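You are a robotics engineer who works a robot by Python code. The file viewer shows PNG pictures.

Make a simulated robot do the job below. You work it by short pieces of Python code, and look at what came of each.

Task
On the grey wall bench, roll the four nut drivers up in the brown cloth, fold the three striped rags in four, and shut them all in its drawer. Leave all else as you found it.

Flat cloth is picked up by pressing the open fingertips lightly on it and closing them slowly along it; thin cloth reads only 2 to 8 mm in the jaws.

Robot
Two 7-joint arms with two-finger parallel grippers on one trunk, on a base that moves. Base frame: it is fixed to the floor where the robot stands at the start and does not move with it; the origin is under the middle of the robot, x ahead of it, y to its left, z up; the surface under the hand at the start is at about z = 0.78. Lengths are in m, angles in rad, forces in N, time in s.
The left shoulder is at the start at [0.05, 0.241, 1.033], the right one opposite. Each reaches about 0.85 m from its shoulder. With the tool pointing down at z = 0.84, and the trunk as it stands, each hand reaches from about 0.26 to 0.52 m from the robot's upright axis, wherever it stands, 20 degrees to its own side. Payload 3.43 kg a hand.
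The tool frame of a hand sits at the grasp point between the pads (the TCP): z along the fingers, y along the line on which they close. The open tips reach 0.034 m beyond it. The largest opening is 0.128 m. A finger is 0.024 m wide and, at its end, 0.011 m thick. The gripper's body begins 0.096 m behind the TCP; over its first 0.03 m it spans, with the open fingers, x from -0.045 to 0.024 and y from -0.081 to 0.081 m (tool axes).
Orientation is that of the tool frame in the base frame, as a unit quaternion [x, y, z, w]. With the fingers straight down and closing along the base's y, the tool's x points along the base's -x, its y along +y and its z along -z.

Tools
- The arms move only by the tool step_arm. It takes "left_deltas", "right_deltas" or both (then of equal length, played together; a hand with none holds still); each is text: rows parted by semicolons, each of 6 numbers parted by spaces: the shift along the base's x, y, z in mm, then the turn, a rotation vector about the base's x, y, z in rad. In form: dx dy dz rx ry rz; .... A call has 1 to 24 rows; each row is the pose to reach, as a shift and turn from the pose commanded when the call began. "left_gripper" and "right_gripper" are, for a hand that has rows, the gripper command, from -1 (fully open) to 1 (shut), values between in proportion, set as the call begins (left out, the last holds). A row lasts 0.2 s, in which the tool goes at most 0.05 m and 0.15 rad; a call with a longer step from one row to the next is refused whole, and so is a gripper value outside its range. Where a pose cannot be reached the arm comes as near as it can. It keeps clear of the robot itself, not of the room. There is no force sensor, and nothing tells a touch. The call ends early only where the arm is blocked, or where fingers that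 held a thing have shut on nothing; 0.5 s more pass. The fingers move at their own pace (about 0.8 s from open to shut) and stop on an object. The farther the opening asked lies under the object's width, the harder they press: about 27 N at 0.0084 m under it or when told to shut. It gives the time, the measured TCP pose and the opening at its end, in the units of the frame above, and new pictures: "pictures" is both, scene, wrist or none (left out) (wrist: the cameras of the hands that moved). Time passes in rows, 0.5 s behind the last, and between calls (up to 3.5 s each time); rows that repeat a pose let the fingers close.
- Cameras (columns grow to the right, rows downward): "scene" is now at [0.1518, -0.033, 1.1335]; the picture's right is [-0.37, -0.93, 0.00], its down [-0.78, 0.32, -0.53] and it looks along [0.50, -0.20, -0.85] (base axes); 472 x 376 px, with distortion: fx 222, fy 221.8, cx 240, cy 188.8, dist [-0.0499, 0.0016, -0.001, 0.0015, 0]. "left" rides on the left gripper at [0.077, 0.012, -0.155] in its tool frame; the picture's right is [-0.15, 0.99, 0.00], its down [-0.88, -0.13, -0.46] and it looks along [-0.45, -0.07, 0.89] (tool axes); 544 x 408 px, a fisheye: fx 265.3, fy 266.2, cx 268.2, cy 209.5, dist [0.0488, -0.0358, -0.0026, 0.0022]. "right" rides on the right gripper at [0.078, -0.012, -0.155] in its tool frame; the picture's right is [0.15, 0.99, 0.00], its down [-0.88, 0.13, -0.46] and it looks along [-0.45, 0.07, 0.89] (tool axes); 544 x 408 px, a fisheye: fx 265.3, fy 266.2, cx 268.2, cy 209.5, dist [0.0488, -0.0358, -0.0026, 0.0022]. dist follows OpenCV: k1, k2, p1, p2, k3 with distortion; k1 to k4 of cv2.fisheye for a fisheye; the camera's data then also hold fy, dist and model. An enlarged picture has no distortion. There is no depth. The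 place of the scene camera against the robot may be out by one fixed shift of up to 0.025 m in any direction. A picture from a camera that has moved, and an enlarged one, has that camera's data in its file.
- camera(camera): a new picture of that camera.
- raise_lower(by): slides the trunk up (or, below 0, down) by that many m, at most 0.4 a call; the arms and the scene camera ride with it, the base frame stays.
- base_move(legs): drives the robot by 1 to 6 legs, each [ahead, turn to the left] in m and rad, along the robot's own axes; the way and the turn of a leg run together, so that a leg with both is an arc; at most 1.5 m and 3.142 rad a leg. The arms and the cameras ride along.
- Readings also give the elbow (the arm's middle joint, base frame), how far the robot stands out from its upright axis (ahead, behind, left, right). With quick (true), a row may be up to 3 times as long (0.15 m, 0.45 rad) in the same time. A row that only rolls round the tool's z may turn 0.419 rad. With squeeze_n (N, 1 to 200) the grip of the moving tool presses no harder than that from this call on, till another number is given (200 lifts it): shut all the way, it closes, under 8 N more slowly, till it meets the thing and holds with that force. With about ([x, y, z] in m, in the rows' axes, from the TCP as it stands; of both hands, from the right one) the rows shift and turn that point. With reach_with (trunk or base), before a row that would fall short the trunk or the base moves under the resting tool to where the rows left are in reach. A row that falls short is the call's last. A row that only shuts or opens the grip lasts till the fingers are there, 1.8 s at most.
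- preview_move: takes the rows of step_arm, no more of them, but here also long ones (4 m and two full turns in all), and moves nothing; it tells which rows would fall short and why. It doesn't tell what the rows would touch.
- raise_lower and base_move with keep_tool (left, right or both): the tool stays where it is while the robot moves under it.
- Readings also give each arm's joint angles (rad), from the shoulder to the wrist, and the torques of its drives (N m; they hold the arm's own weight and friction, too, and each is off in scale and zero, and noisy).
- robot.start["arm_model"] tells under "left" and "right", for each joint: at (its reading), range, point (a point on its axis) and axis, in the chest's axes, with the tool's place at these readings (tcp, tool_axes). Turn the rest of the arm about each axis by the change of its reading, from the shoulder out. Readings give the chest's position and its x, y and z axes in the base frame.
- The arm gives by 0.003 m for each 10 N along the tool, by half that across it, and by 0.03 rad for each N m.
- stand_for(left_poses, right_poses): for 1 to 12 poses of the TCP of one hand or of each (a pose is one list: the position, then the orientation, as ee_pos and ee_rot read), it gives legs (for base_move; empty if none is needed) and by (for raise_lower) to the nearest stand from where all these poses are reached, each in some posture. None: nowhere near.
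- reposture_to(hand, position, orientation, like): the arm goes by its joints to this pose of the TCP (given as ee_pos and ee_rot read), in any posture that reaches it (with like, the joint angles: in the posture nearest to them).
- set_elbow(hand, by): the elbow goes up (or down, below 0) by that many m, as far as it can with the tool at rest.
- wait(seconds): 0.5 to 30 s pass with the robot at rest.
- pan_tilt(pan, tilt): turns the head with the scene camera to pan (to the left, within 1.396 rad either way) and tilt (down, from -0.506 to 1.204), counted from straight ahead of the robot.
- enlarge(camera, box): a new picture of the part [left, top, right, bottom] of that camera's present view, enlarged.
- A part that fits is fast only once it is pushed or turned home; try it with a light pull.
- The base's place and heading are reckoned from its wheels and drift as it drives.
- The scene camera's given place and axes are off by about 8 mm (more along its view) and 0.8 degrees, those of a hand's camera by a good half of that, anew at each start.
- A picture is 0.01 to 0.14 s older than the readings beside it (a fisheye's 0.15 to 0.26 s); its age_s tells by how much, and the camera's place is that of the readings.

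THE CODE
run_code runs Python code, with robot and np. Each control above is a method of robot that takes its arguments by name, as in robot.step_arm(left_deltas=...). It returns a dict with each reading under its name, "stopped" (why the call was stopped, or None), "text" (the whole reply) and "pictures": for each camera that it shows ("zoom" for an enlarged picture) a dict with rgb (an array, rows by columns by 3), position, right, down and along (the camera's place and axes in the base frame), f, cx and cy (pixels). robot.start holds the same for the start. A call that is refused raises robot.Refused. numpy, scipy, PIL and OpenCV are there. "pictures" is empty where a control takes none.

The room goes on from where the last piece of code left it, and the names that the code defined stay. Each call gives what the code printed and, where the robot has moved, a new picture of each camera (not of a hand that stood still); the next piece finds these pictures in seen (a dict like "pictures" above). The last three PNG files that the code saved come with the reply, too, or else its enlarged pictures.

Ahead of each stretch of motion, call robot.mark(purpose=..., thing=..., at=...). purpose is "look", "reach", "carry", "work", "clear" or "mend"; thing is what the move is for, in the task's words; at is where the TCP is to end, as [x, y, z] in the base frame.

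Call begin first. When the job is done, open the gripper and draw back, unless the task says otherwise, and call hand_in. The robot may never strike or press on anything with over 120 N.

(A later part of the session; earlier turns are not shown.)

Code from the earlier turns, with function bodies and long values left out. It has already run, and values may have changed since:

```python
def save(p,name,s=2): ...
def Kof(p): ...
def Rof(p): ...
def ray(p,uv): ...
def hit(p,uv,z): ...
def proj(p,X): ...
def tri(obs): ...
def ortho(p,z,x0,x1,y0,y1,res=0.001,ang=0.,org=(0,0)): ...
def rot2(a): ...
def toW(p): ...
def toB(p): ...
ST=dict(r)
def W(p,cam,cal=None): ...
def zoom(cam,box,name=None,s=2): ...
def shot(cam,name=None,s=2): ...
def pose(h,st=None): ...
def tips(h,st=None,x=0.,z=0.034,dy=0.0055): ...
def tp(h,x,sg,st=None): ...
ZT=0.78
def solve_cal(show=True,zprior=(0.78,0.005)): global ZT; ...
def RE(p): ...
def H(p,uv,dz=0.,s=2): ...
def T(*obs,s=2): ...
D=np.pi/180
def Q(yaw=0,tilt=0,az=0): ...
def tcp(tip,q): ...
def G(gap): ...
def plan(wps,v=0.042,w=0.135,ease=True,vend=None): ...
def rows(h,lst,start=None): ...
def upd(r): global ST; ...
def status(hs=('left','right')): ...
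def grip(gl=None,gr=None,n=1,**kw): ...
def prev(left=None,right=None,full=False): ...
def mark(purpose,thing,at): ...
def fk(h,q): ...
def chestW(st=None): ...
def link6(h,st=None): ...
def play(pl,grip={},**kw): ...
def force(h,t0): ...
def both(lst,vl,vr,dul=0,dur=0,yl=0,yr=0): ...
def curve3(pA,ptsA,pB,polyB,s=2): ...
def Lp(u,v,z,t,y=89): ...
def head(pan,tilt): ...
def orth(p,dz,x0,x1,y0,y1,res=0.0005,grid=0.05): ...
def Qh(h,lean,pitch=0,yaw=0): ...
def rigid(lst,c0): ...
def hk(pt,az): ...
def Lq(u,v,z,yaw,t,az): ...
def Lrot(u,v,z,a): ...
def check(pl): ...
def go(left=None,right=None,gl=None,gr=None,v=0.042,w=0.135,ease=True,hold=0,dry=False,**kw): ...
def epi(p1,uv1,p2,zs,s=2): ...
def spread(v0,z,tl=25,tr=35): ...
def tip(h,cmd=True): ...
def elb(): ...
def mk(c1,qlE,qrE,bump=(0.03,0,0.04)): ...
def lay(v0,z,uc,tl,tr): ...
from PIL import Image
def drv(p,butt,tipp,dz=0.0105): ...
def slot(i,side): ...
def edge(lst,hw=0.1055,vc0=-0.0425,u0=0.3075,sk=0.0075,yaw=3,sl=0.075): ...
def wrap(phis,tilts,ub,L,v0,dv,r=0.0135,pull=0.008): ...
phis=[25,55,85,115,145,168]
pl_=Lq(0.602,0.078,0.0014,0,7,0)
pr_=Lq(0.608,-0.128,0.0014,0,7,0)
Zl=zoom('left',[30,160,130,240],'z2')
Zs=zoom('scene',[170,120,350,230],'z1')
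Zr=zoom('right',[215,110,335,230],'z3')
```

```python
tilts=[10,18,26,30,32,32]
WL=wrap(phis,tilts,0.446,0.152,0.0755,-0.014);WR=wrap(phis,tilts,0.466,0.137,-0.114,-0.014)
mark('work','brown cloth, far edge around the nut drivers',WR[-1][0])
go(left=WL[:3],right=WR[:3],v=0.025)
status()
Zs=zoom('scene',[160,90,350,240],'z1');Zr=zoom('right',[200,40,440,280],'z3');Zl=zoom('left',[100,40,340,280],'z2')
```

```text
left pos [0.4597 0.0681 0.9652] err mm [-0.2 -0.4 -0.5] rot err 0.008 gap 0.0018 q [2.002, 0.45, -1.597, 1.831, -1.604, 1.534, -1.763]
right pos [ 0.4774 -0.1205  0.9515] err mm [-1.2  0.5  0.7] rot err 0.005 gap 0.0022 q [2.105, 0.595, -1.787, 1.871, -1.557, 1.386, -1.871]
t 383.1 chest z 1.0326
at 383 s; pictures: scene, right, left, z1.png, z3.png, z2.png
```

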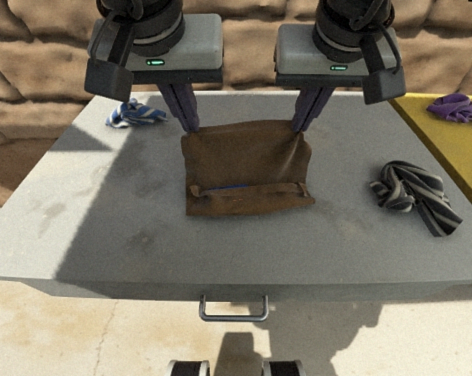

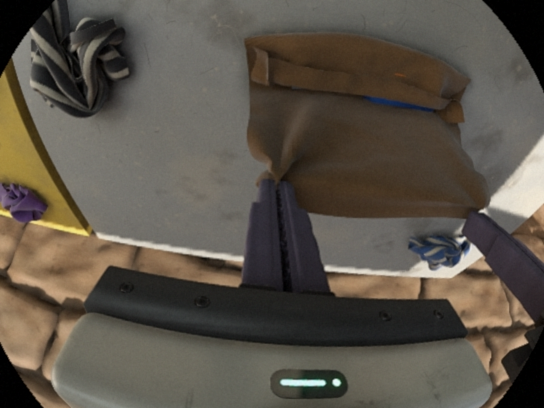

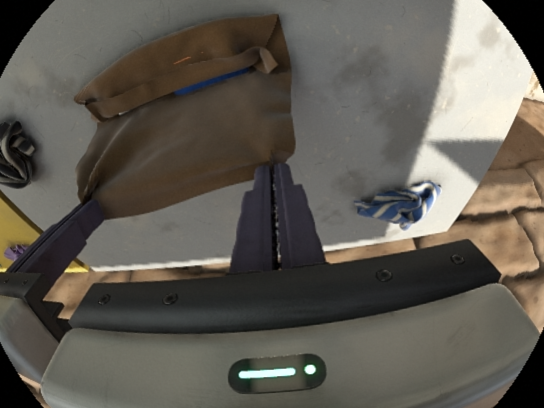

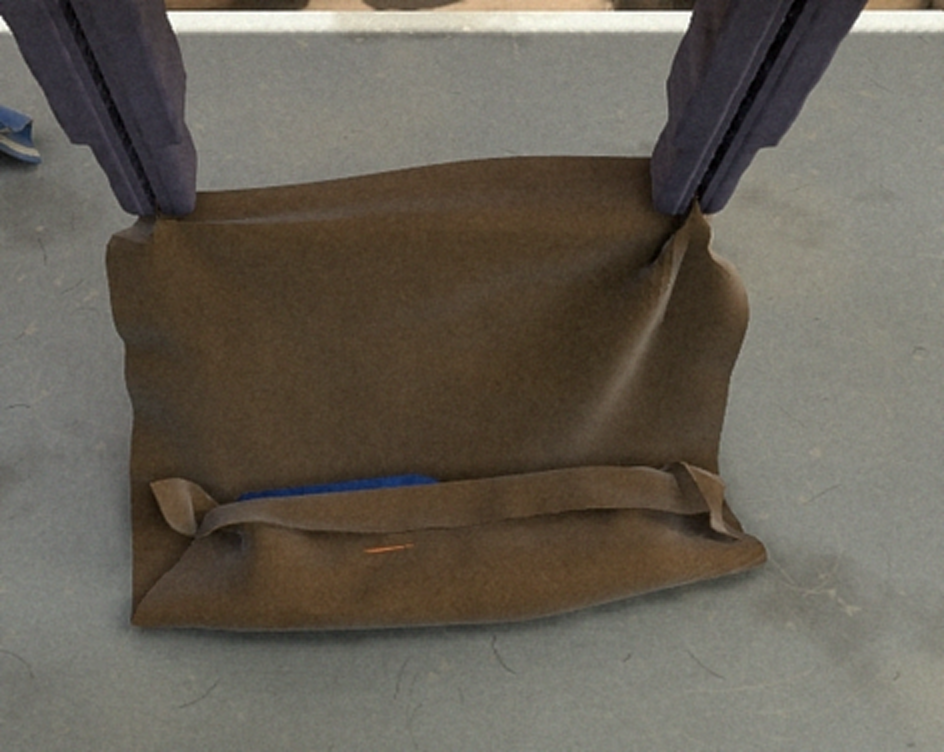

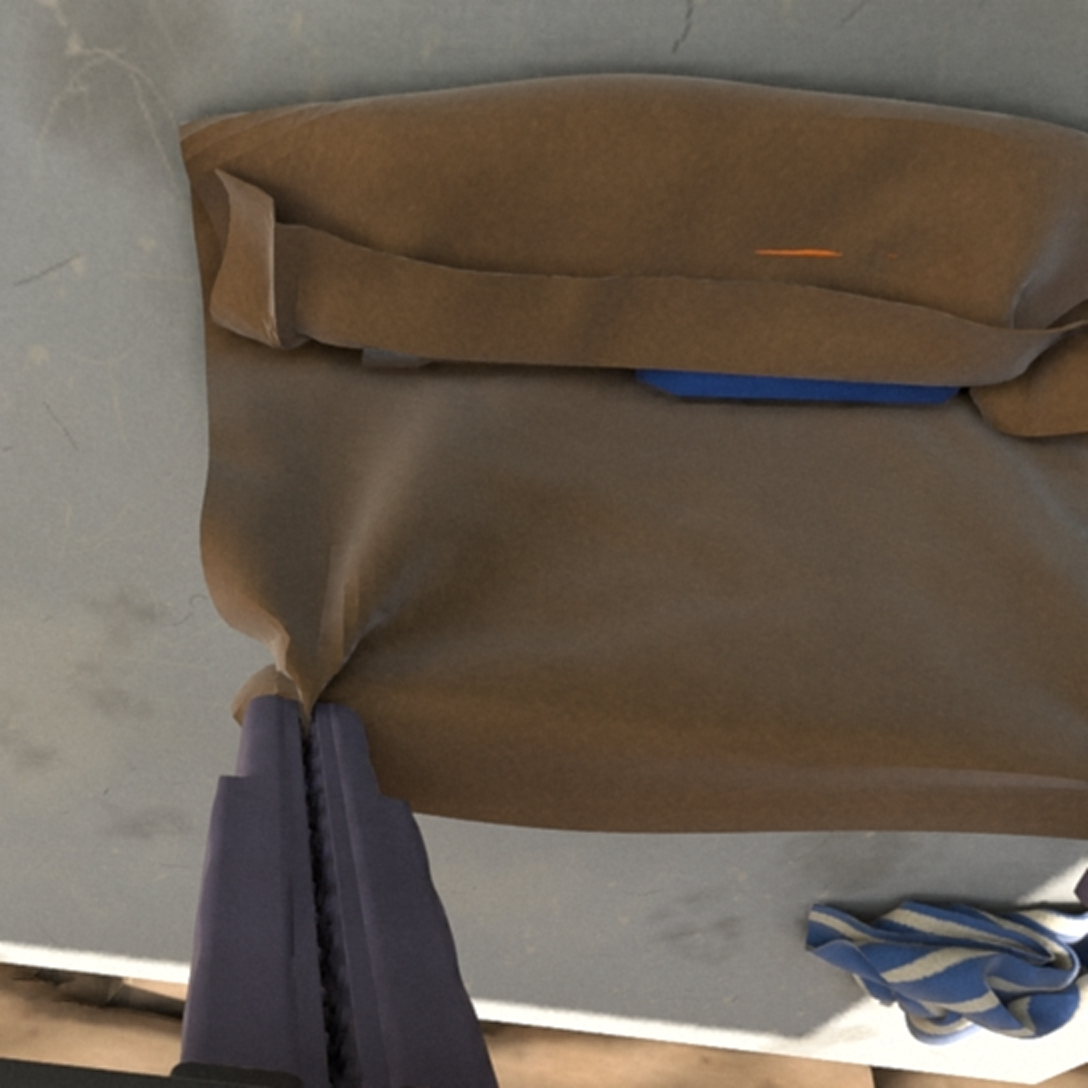

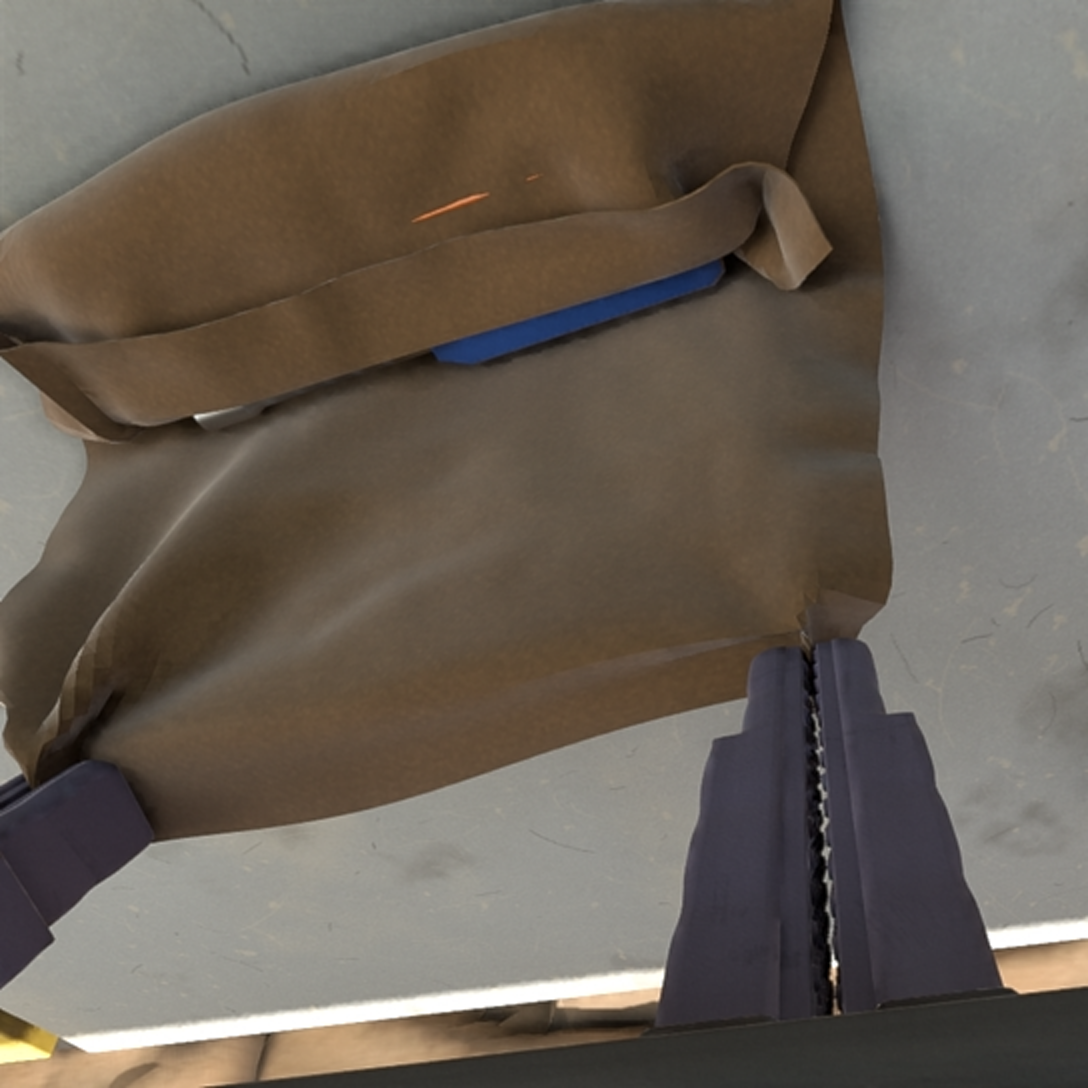

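```python
print('neck',T((Zr,(640,376)),(Zl,(432,350)),(Zs,(437,483))))
print('butt',T((Zr,(960,392)),(Zl,(722,265))))
print('tip',T((Zr,(363,358)),(Zl,(195,420))))
print('orange line',T((Zr,(757,251)),(Zl,(413,220)),(Zs,(412,546))),T((Zr,(840,255)),(Zl,(488,195)),(Zs,(365,552))))
for uv in ((133,626),(300,631),(500,620),(620,600),(765,558)): print('near side',H(Zs,uv,0.006))
im=orth(Zs,0.012,0.35,0.56,-0.22,0.16,res=0.0004);Image.fromarray(im).save('o.png')
```

```text
neck (array([ 0.4553, -0.0316,  0.7975]), [0.0011009383703834243, 0.001179320734578412, 0.0013156959205619307])
butt (array([0.4446, 0.0563, 0.7993]), [0.00024256978839355442, 0.0002425697883935533])
tip (array([ 0.4627, -0.111 ,  0.7994]), [0.0007354162832187664, 0.0007354162832186407])
orange line (array([ 0.4192, -0.0197,  0.801 ]), [0.0003215205151883571, 0.0009505625690051648, 0.0010931181383298022]) (array([0.4169, 0.0006, 0.8003]), [0.0007761137087901503, 0.0005738130272341694, 0.001113964360603435])
near side [[0.3909 0.0933 0.7846]]
near side [[0.3881 0.026  0.7846]]
near side [[ 0.3929 -0.0543  0.7846]]
near side [[ 0.4024 -0.1039  0.7846]]
near side [[ 0.4235 -0.1679  0.7846]]
at 383 s; pictures: o.png
```

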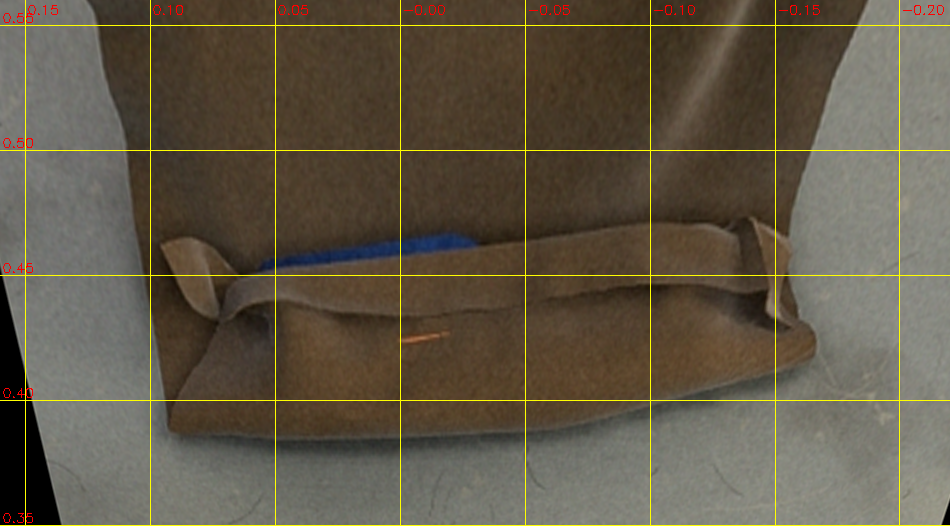

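```python
ph2=[112,140,162,178];ti2=[30,32,32,30]
def wrap2(ub,L,v0,v1,r=0.0145):
    out=[]
    for i,(ph,t) in enumerate(zip(ph2,ti2)):
        p=ph*D
        e=np.array([ub,r+0.002])+r*np.array([np.sin(p),-np.cos(p)])+(L-r*p)*np.array([np.cos(p),np.sin(p)])
        c=e+0.012*np.array([np.cos(t*D),np.sin(t*D)])
        out.append(Lq(c[0],v0+(v1-v0)*(i+1)/4,c[1],0,t,0))
    return out
WL=wrap2(0.442,0.154,0.0685,0.063);WR=wrap2(0.461,0.140,-0.121,-0.1265)
print(tip('left'),tip('right'))
for a,b in zip(WL,WR): print(a[0]+a[1].apply([0,0,0.034])-[0,0,ZT],b[0]+b[1].apply([0,0,0.034])-[0,0,ZT])
go(left=WL,right=WR,v=0.022)
status();elb()
Zs=zoom('scene',[160,150,350,280],'z1');Zr=zoom('right',[200,60,440,300],'z3');Zl=zoom('left',[100,60,340,300],'z2')
```

```text
[0.4748 0.0685 0.9352] [ 0.4935 -0.121   0.9202]
[0.4188 0.0671 0.1444] [ 0.443  -0.1224  0.1315]
[0.3707 0.0658 0.1102] [ 0.4004 -0.1237  0.1012]
[0.3492 0.0644 0.0716] [ 0.3815 -0.1251  0.0672]
[0.344  0.063  0.0408] [ 0.377  -0.1265  0.0403]
left pos [0.3267 0.0617 0.8491] err mm [-0.3 -1.3  0.3] rot err 0.005 gap 0.0018 q [1.916, 0.375, -1.751, 2.393, -1.869, 1.527, -1.105]
right pos [ 0.359  -0.1253  0.8483] err mm [-1.   1.2 -0. ] rot err 0.009 gap 0.0022 q [2.046, 0.658, -1.936, 2.442, -1.908, 1.346, -1.316]
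t 385.6 chest z 1.031
elbows [0.3003 0.3391 1.128 ] [ 0.2527 -0.4139  1.142 ]
at 386 s; pictures: scene, right, left, z1.png, z3.png, z2.png
```

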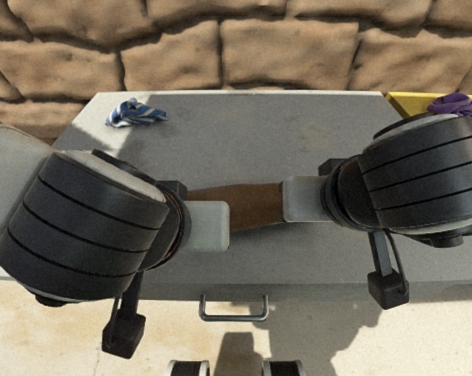

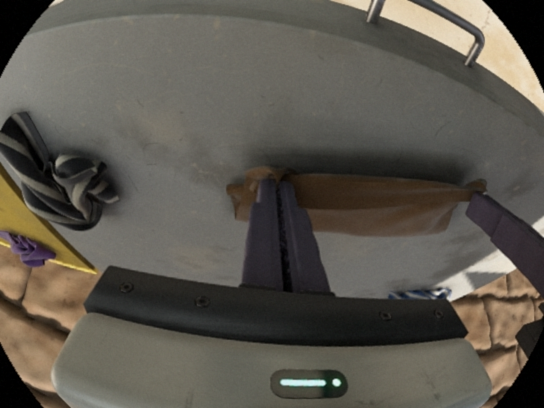

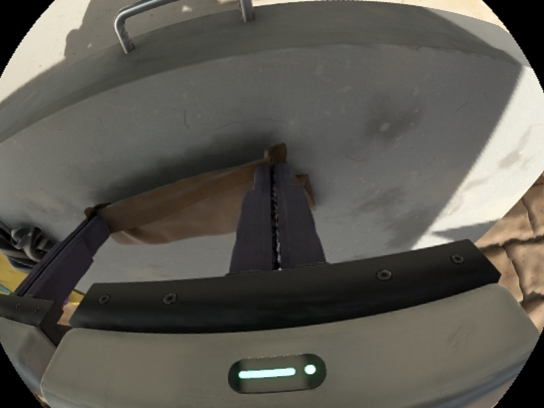

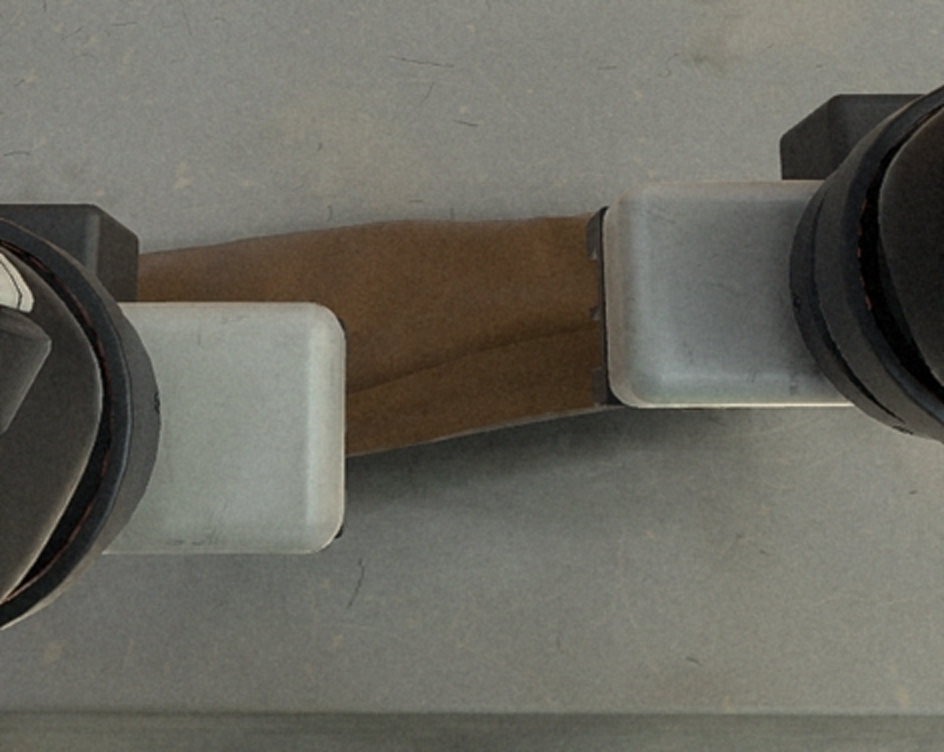

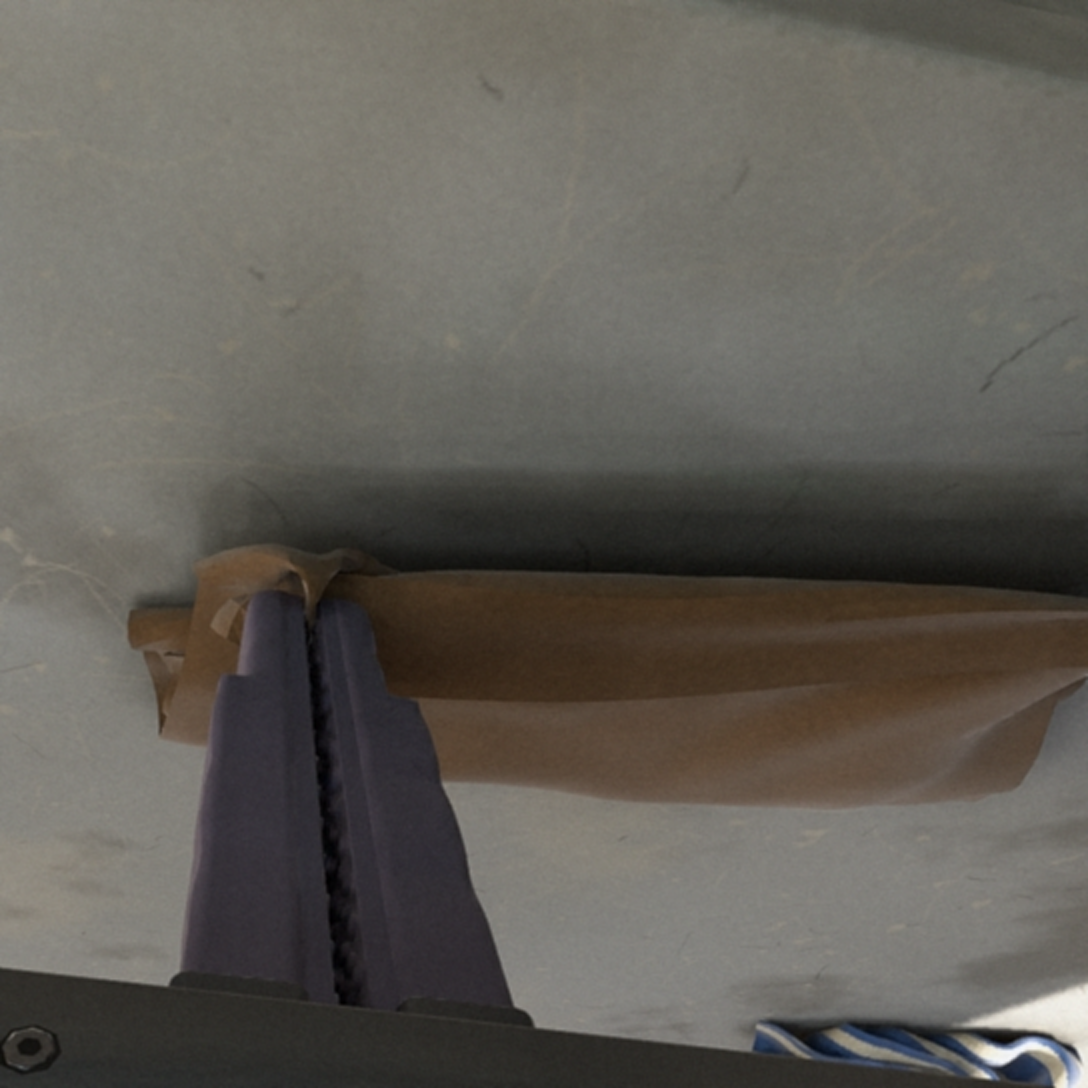

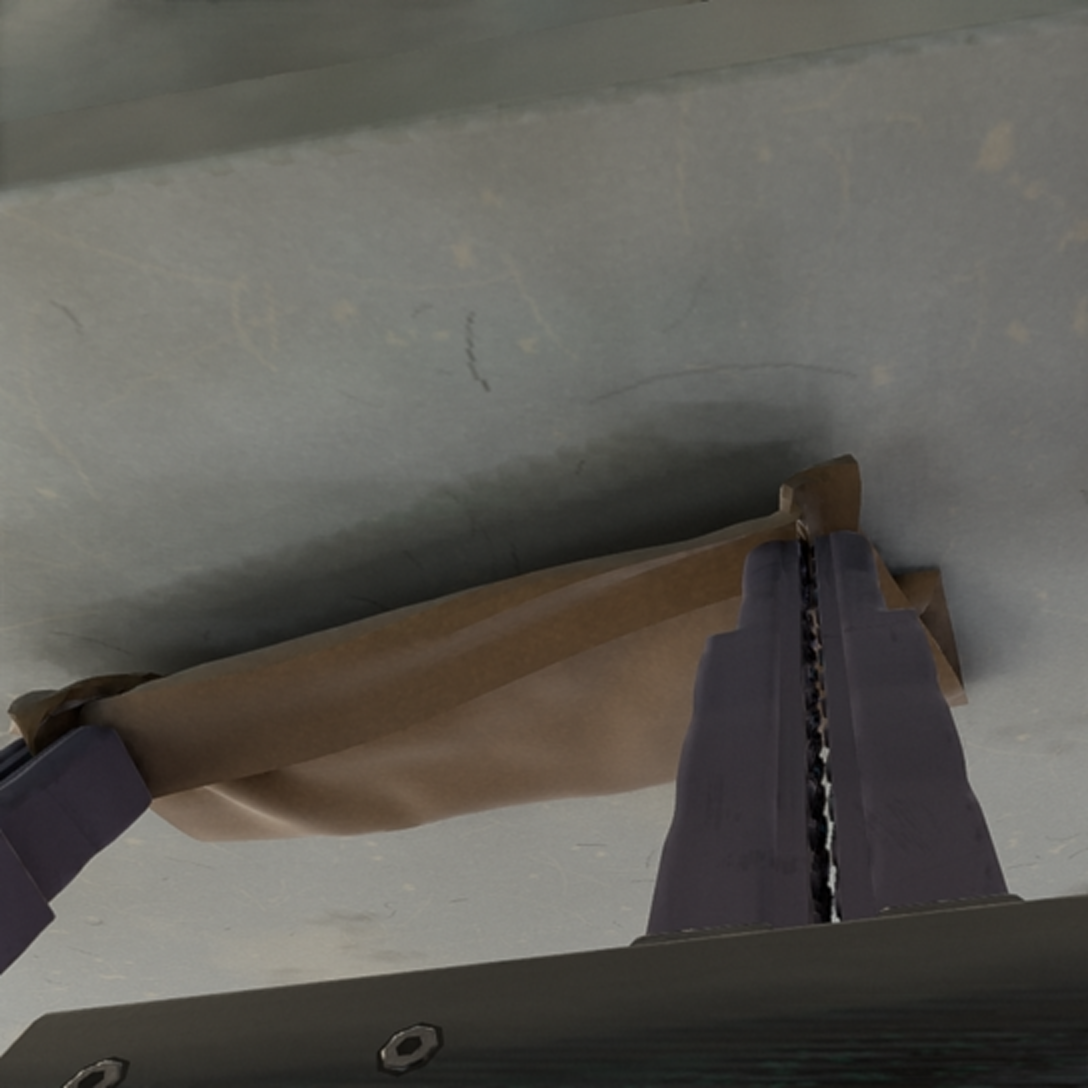

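```python
print('near ends',H(Zl,(942,572),0.004),H(Zr,(128,615),0.006))
print('far ends',H(Zl,(967,703),0.01),H(Zr,(160,737),0.015))
for uv in ((140,255),(400,221),(585,213)): print('far side',H(Zs,uv,0.028))
for uv in ((345,455),(470,432),(590,410)): print('tail front',H(Zs,uv,0.032))
for uv in ((345,392),(470,348),(590,325)): print('strip edge',H(Zs,uv,0.04))
```

```text
near ends [[0.3911 0.0943 0.7826]] [[ 0.4202 -0.1675  0.7846]]
far ends [[0.4504 0.1015 0.7886]] [[ 0.4684 -0.1556  0.7936]]
far side [[0.4341 0.0927 0.8066]]
far side [[ 0.4521 -0.0143  0.8066]]
far side [[ 0.4561 -0.0929  0.8066]]
tail front [[0.3384 0.0054 0.8106]]
tail front [[ 0.3474 -0.0389  0.8106]]
tail front [[ 0.3563 -0.0827  0.8106]]
strip edge [[0.3593 0.0057 0.8186]]
strip edge [[ 0.3782 -0.0399  0.8186]]
strip edge [[ 0.3885 -0.0854  0.8186]]
at 386 s; pictures: none, as the robot has not moved
```

```python
go(left=[Lq(0.347,0.0615,0.013,0,30,0)],right=[Lq(0.381,-0.125,0.013,0,30,0)],v=0.015)
grip(gl=0.03,gr=0.03)
mark('clear','brown cloth',[0.38,-0.14,ZT+0.08])
go(left=[Lq(0.340,0.063,0.035,0,22,0),Lq(0.365,0.075,0.055,8,5,0)],right=[Lq(0.374,-0.126,0.035,0,22,0),Lq(0.395,-0.14,0.055,8,5,0)],v=0.025)
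status()
Zs=zoom('scene',[160,150,350,280],'z1');Zr=zoom('right',[200,60,440,300],'z3');Zl=zoom('left',[100,60,340,300],'z2')
```

```text
left pos [0.3615 0.0755 0.8676] err mm [-0.5  0.5  0.2] rot err 0.003 gap 0.0295 q [1.866, 0.492, -1.656, 1.979, -1.395, 1.51, -1.532]
right pos [ 0.3921 -0.1393  0.8679] err mm [0.  0.7 0.5] rot err 0.005 gap 0.0302 q [2.014, 0.665, -1.859, 1.969, -1.335, 1.405, -2.032]
t 389.0 chest z 1.0321
at 389 s; pictures: scene, right, left, z1.png, z3.png, z2.png
```

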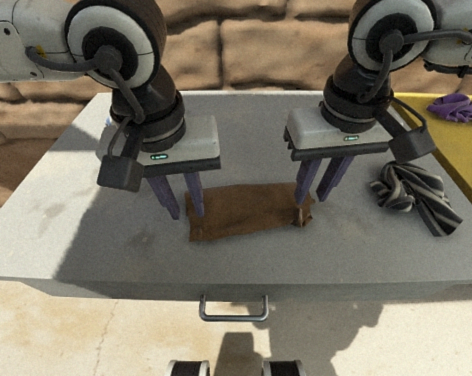

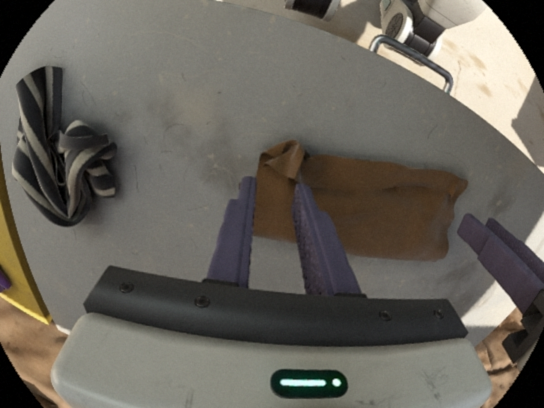

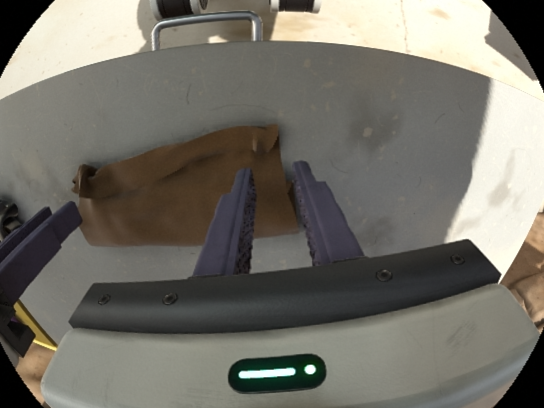

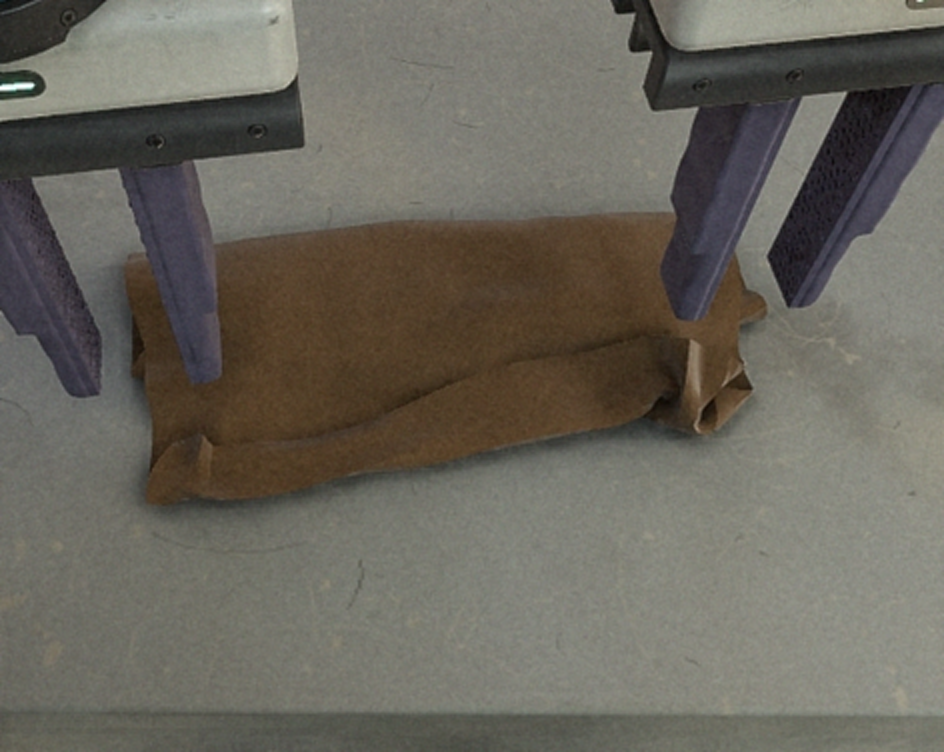

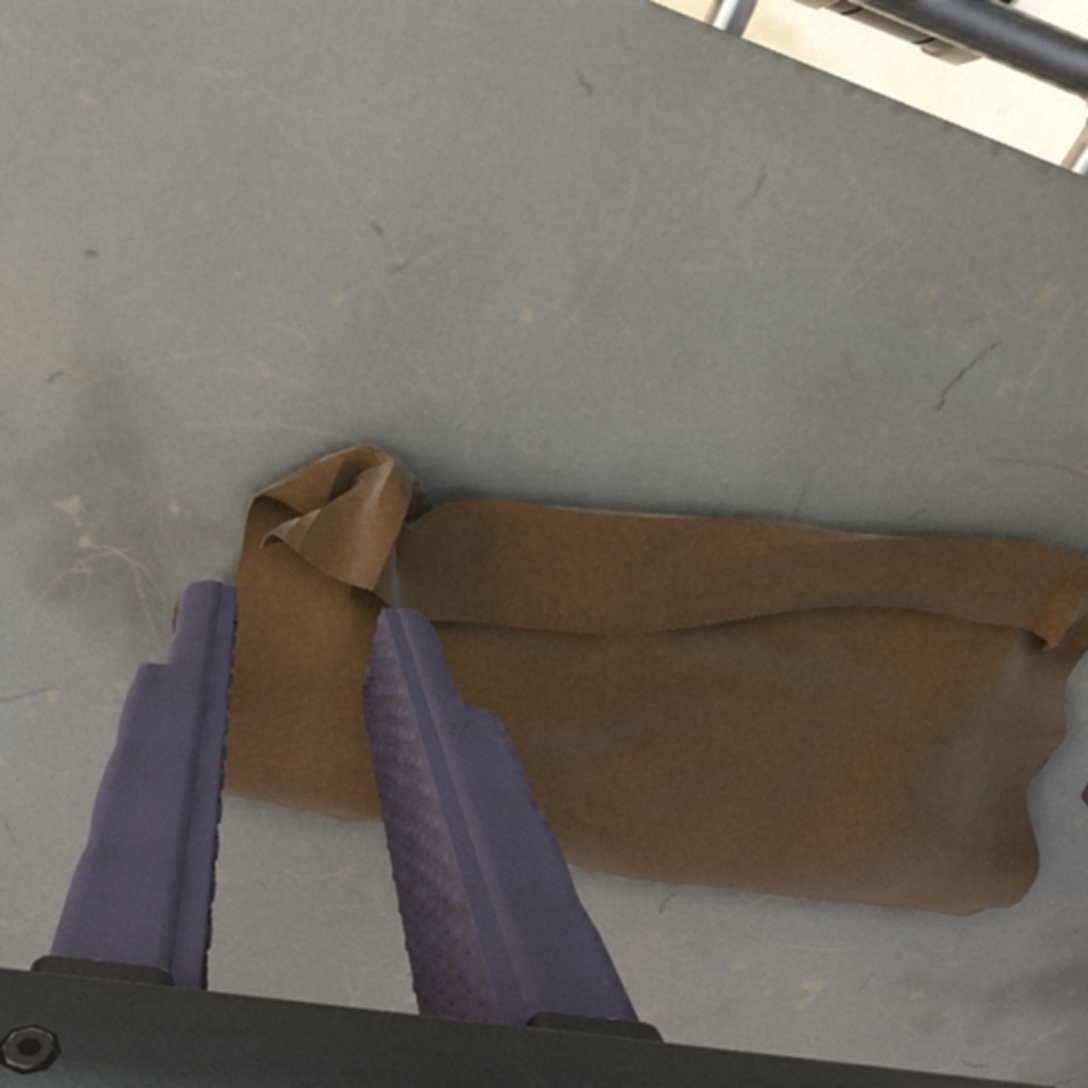

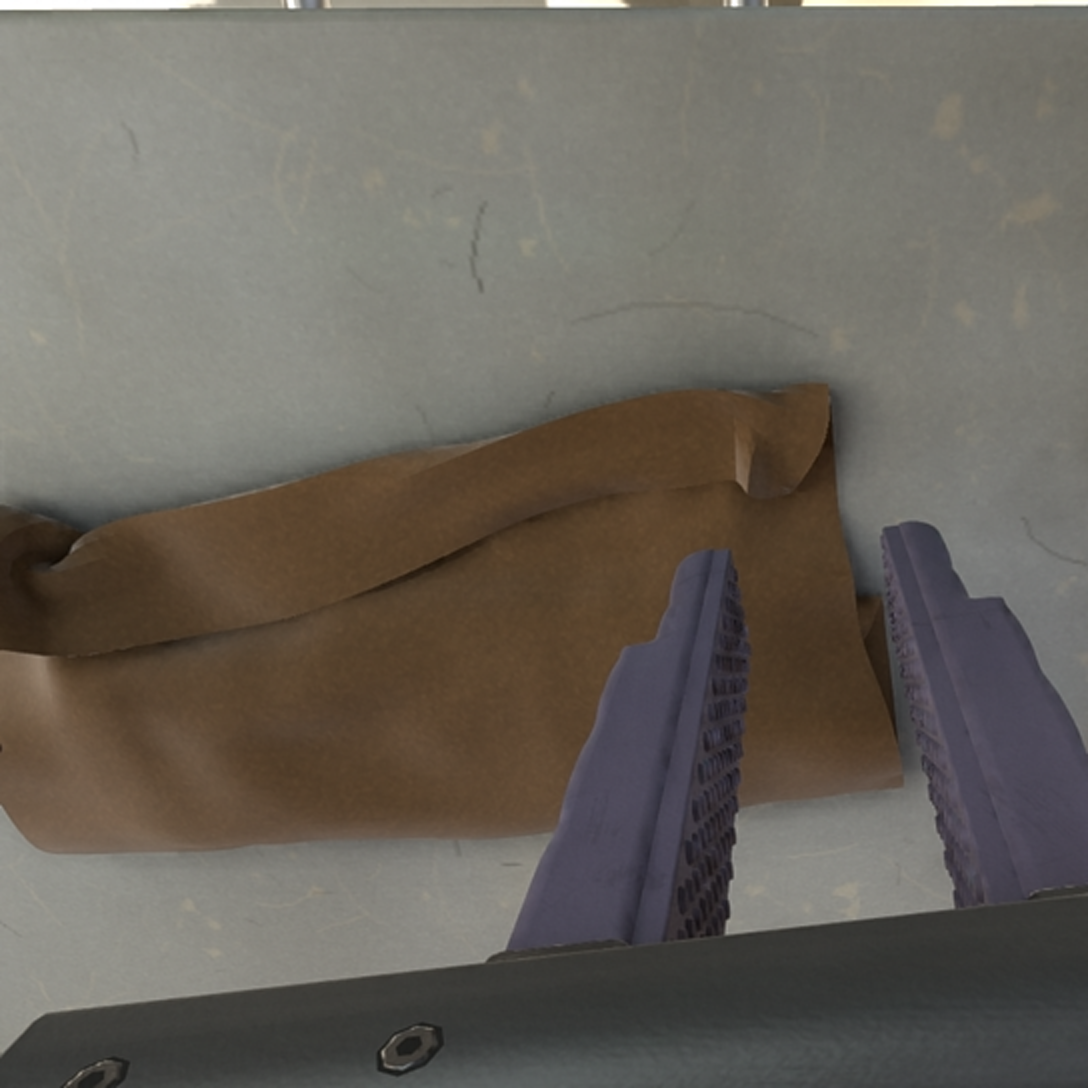

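```python
def curve3(p1,pts1,p2,poly2,zr=(-0.002,0.06),n=125):
    poly2=np.array(poly2,float)
    dense=np.vstack([np.linspace(a,b,40) for a,b in zip(poly2[:-1],poly2[1:])])
    P2=RE(p2);out=[]
    for uv in pts1:
        zs=np.linspace(*zr,n); X=np.vstack([H(p1,uv,z).ravel() for z in zs])
        px=(np.array(proj(P2,X)).reshape(-1,2)+.5)*2-.5
        d=np.linalg.norm(px[:,None]-dense[None],axis=2).min(1);i=d.argmin()
        out.append(X[i]);print(uv,np.round(X[i]-[0,0,ZT],4),'px %.1f'%d[i],'sens %.1f px/mm'%(np.abs(np.diff(d)).mean()/((zs[1]-zs[0])*1000)))
    return np.array(out)
print('Lridge',T((Zs,(204,435)),(Zl,(748,497)),(Zr,(1050,647))))
print('Rridge',T((Zs,(700,340)),(Zr,(375,590))))
eS=[(215,444),(280,440),(340,428),(400,407),(460,380),(520,361),(600,349),(660,336)]
eR=[(440,621),(520,627),(610,633),(700,627),(780,612),(850,606),(930,612),(1030,628)]
eL=[(0,652),(80,655),(190,636),(300,614),(400,577),(500,530),(600,497),(735,481)]
print('free edge');curve3(Zs,eS,Zr,eR);curve3(Zs,eS,Zl,eL)
hS=[(230,499),(300,490),(400,470),(500,447),(600,430),(650,412)]
hL=[(80,537),(120,517),(250,492),(380,456),(500,437),(600,405),(700,389),(780,391)]
print('hairpin');curve3(Zs,hS,Zl,hL)
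```

```text
Lridge (array([0.3598, 0.0604, 0.791 ]), [0.0007614315006638929, 0.0007761274187565909, 0.00022943677580125515])
Rridge (array([ 0.3835, -0.1254,  0.8188]), [0.0014518903874338016, 0.0014518903874337922])
free edge
(215, 444) [0.3579 0.0565 0.0075] px 0.8 sens 3.8 px/mm
(280, 440) [0.3633 0.0327 0.001 ] px 0.2 sens 2.4 px/mm
(340, 428) [ 0.3695  0.0096 -0.0005] px 0.2 sens 1.1 px/mm
(400, 407) [ 0.3708 -0.014   0.0125] px 2.3 sens 0.5 px/mm
(460, 380) [ 0.3679 -0.0361  0.0355] px 0.0 sens 0.3 px/mm
(520, 361) [ 0.3926 -0.062   0.0115] px 0.2 sens 0.3 px/mm
(600, 349) [ 0.4035 -0.0962  0.004 ] px 1.8 sens 0.7 px/mm
(660, 336) [ 0.3825 -0.1107  0.042 ] px 20.8 sens 1.6 px/mm
(215, 444) [0.3591 0.0569 0.0055] px 0.1 sens 1.4 px/mm
(280, 440) [0.3633 0.0327 0.001 ] px 0.2 sens 1.5 px/mm
(340, 428) [0.3689 0.0096 0.0005] px 0.5 sens 1.6 px/mm
(400, 407) [ 0.3771 -0.014   0.0025] px 0.5 sens 1.7 px/mm
(460, 380) [ 0.3854 -0.0378  0.009 ] px 0.2 sens 1.5 px/mm
(520, 361) [ 0.3929 -0.062   0.011 ] px 0.6 sens 1.2 px/mm
(600, 349) [ 0.4014 -0.0955  0.007 ] px 0.6 sens 0.9 px/mm
(660, 336) [ 0.4002 -0.1179  0.0175] px 0.3 sens 1.3 px/mm
hairpin
(230, 499) [0.3373 0.0493 0.003 ] px 0.2 sens 1.7 px/mm
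(300, 490) [0.3413 0.0236 0.002 ] px 0.5 sens 1.9 px/mm
(400, 470) [ 0.3517 -0.0139 -0.002 ] px 1.0 sens 1.7 px/mm
(500, 447) [ 0.3581 -0.0523  0.004 ] px 0.6 sens 1.7 px/mm
(600, 430) [ 0.3668 -0.092   0.0015] px 0.2 sens 2.3 px/mm
(650, 412) [ 0.3727 -0.1118  0.005 ] px 0.5 sens 3.2 px/mm
at 389 s; pictures: none, as the robot has not moved
```

```python
A1=zoom('scene',[280,195,325,232],'z1');A2=zoom('right',[245,130,315,200],'z2');A3=zoom('left',[60,150,120,210],'z3')
```

```text
at 389 s; pictures: z1.png, z2.png, z3.png
```

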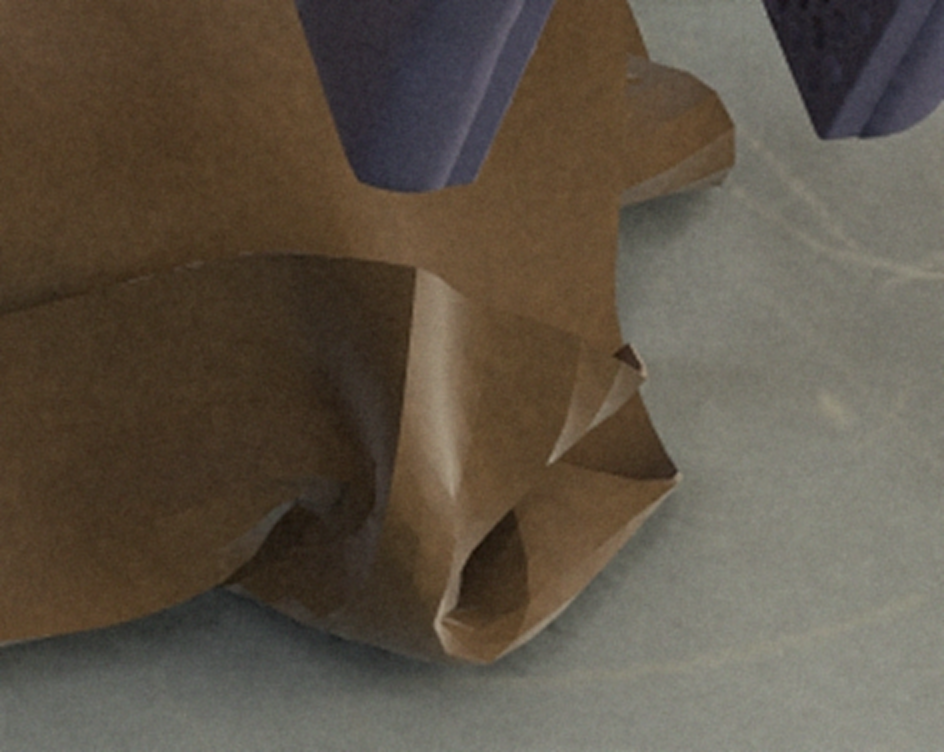

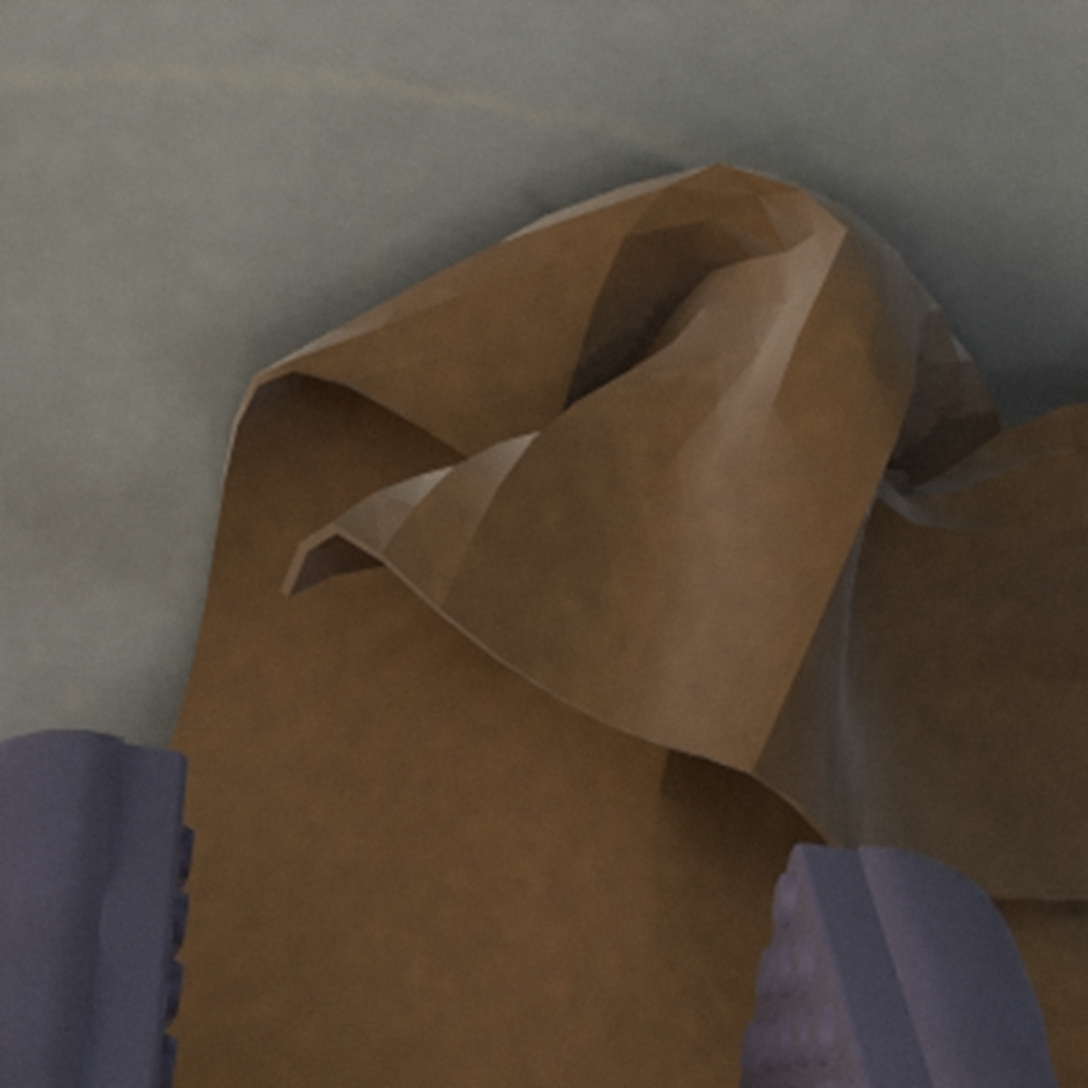

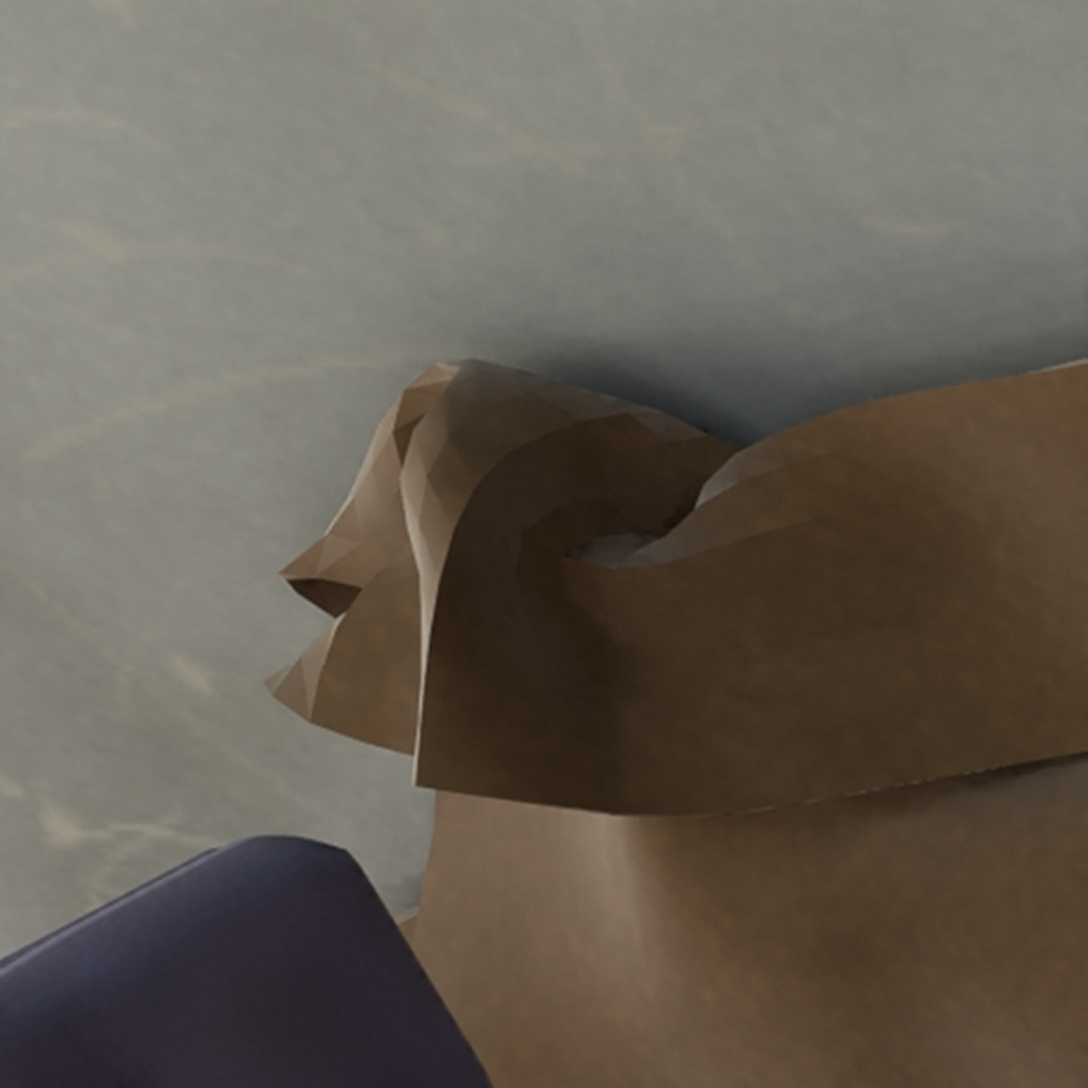

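```python
B1=zoom('scene',[180,212,225,248],'z1');B2=zoom('left',[235,110,295,170],'z2');B3=zoom('right',[430,160,490,220],'z3')
```

```text
at 389 s; pictures: z1.png, z2.png, z3.png
```

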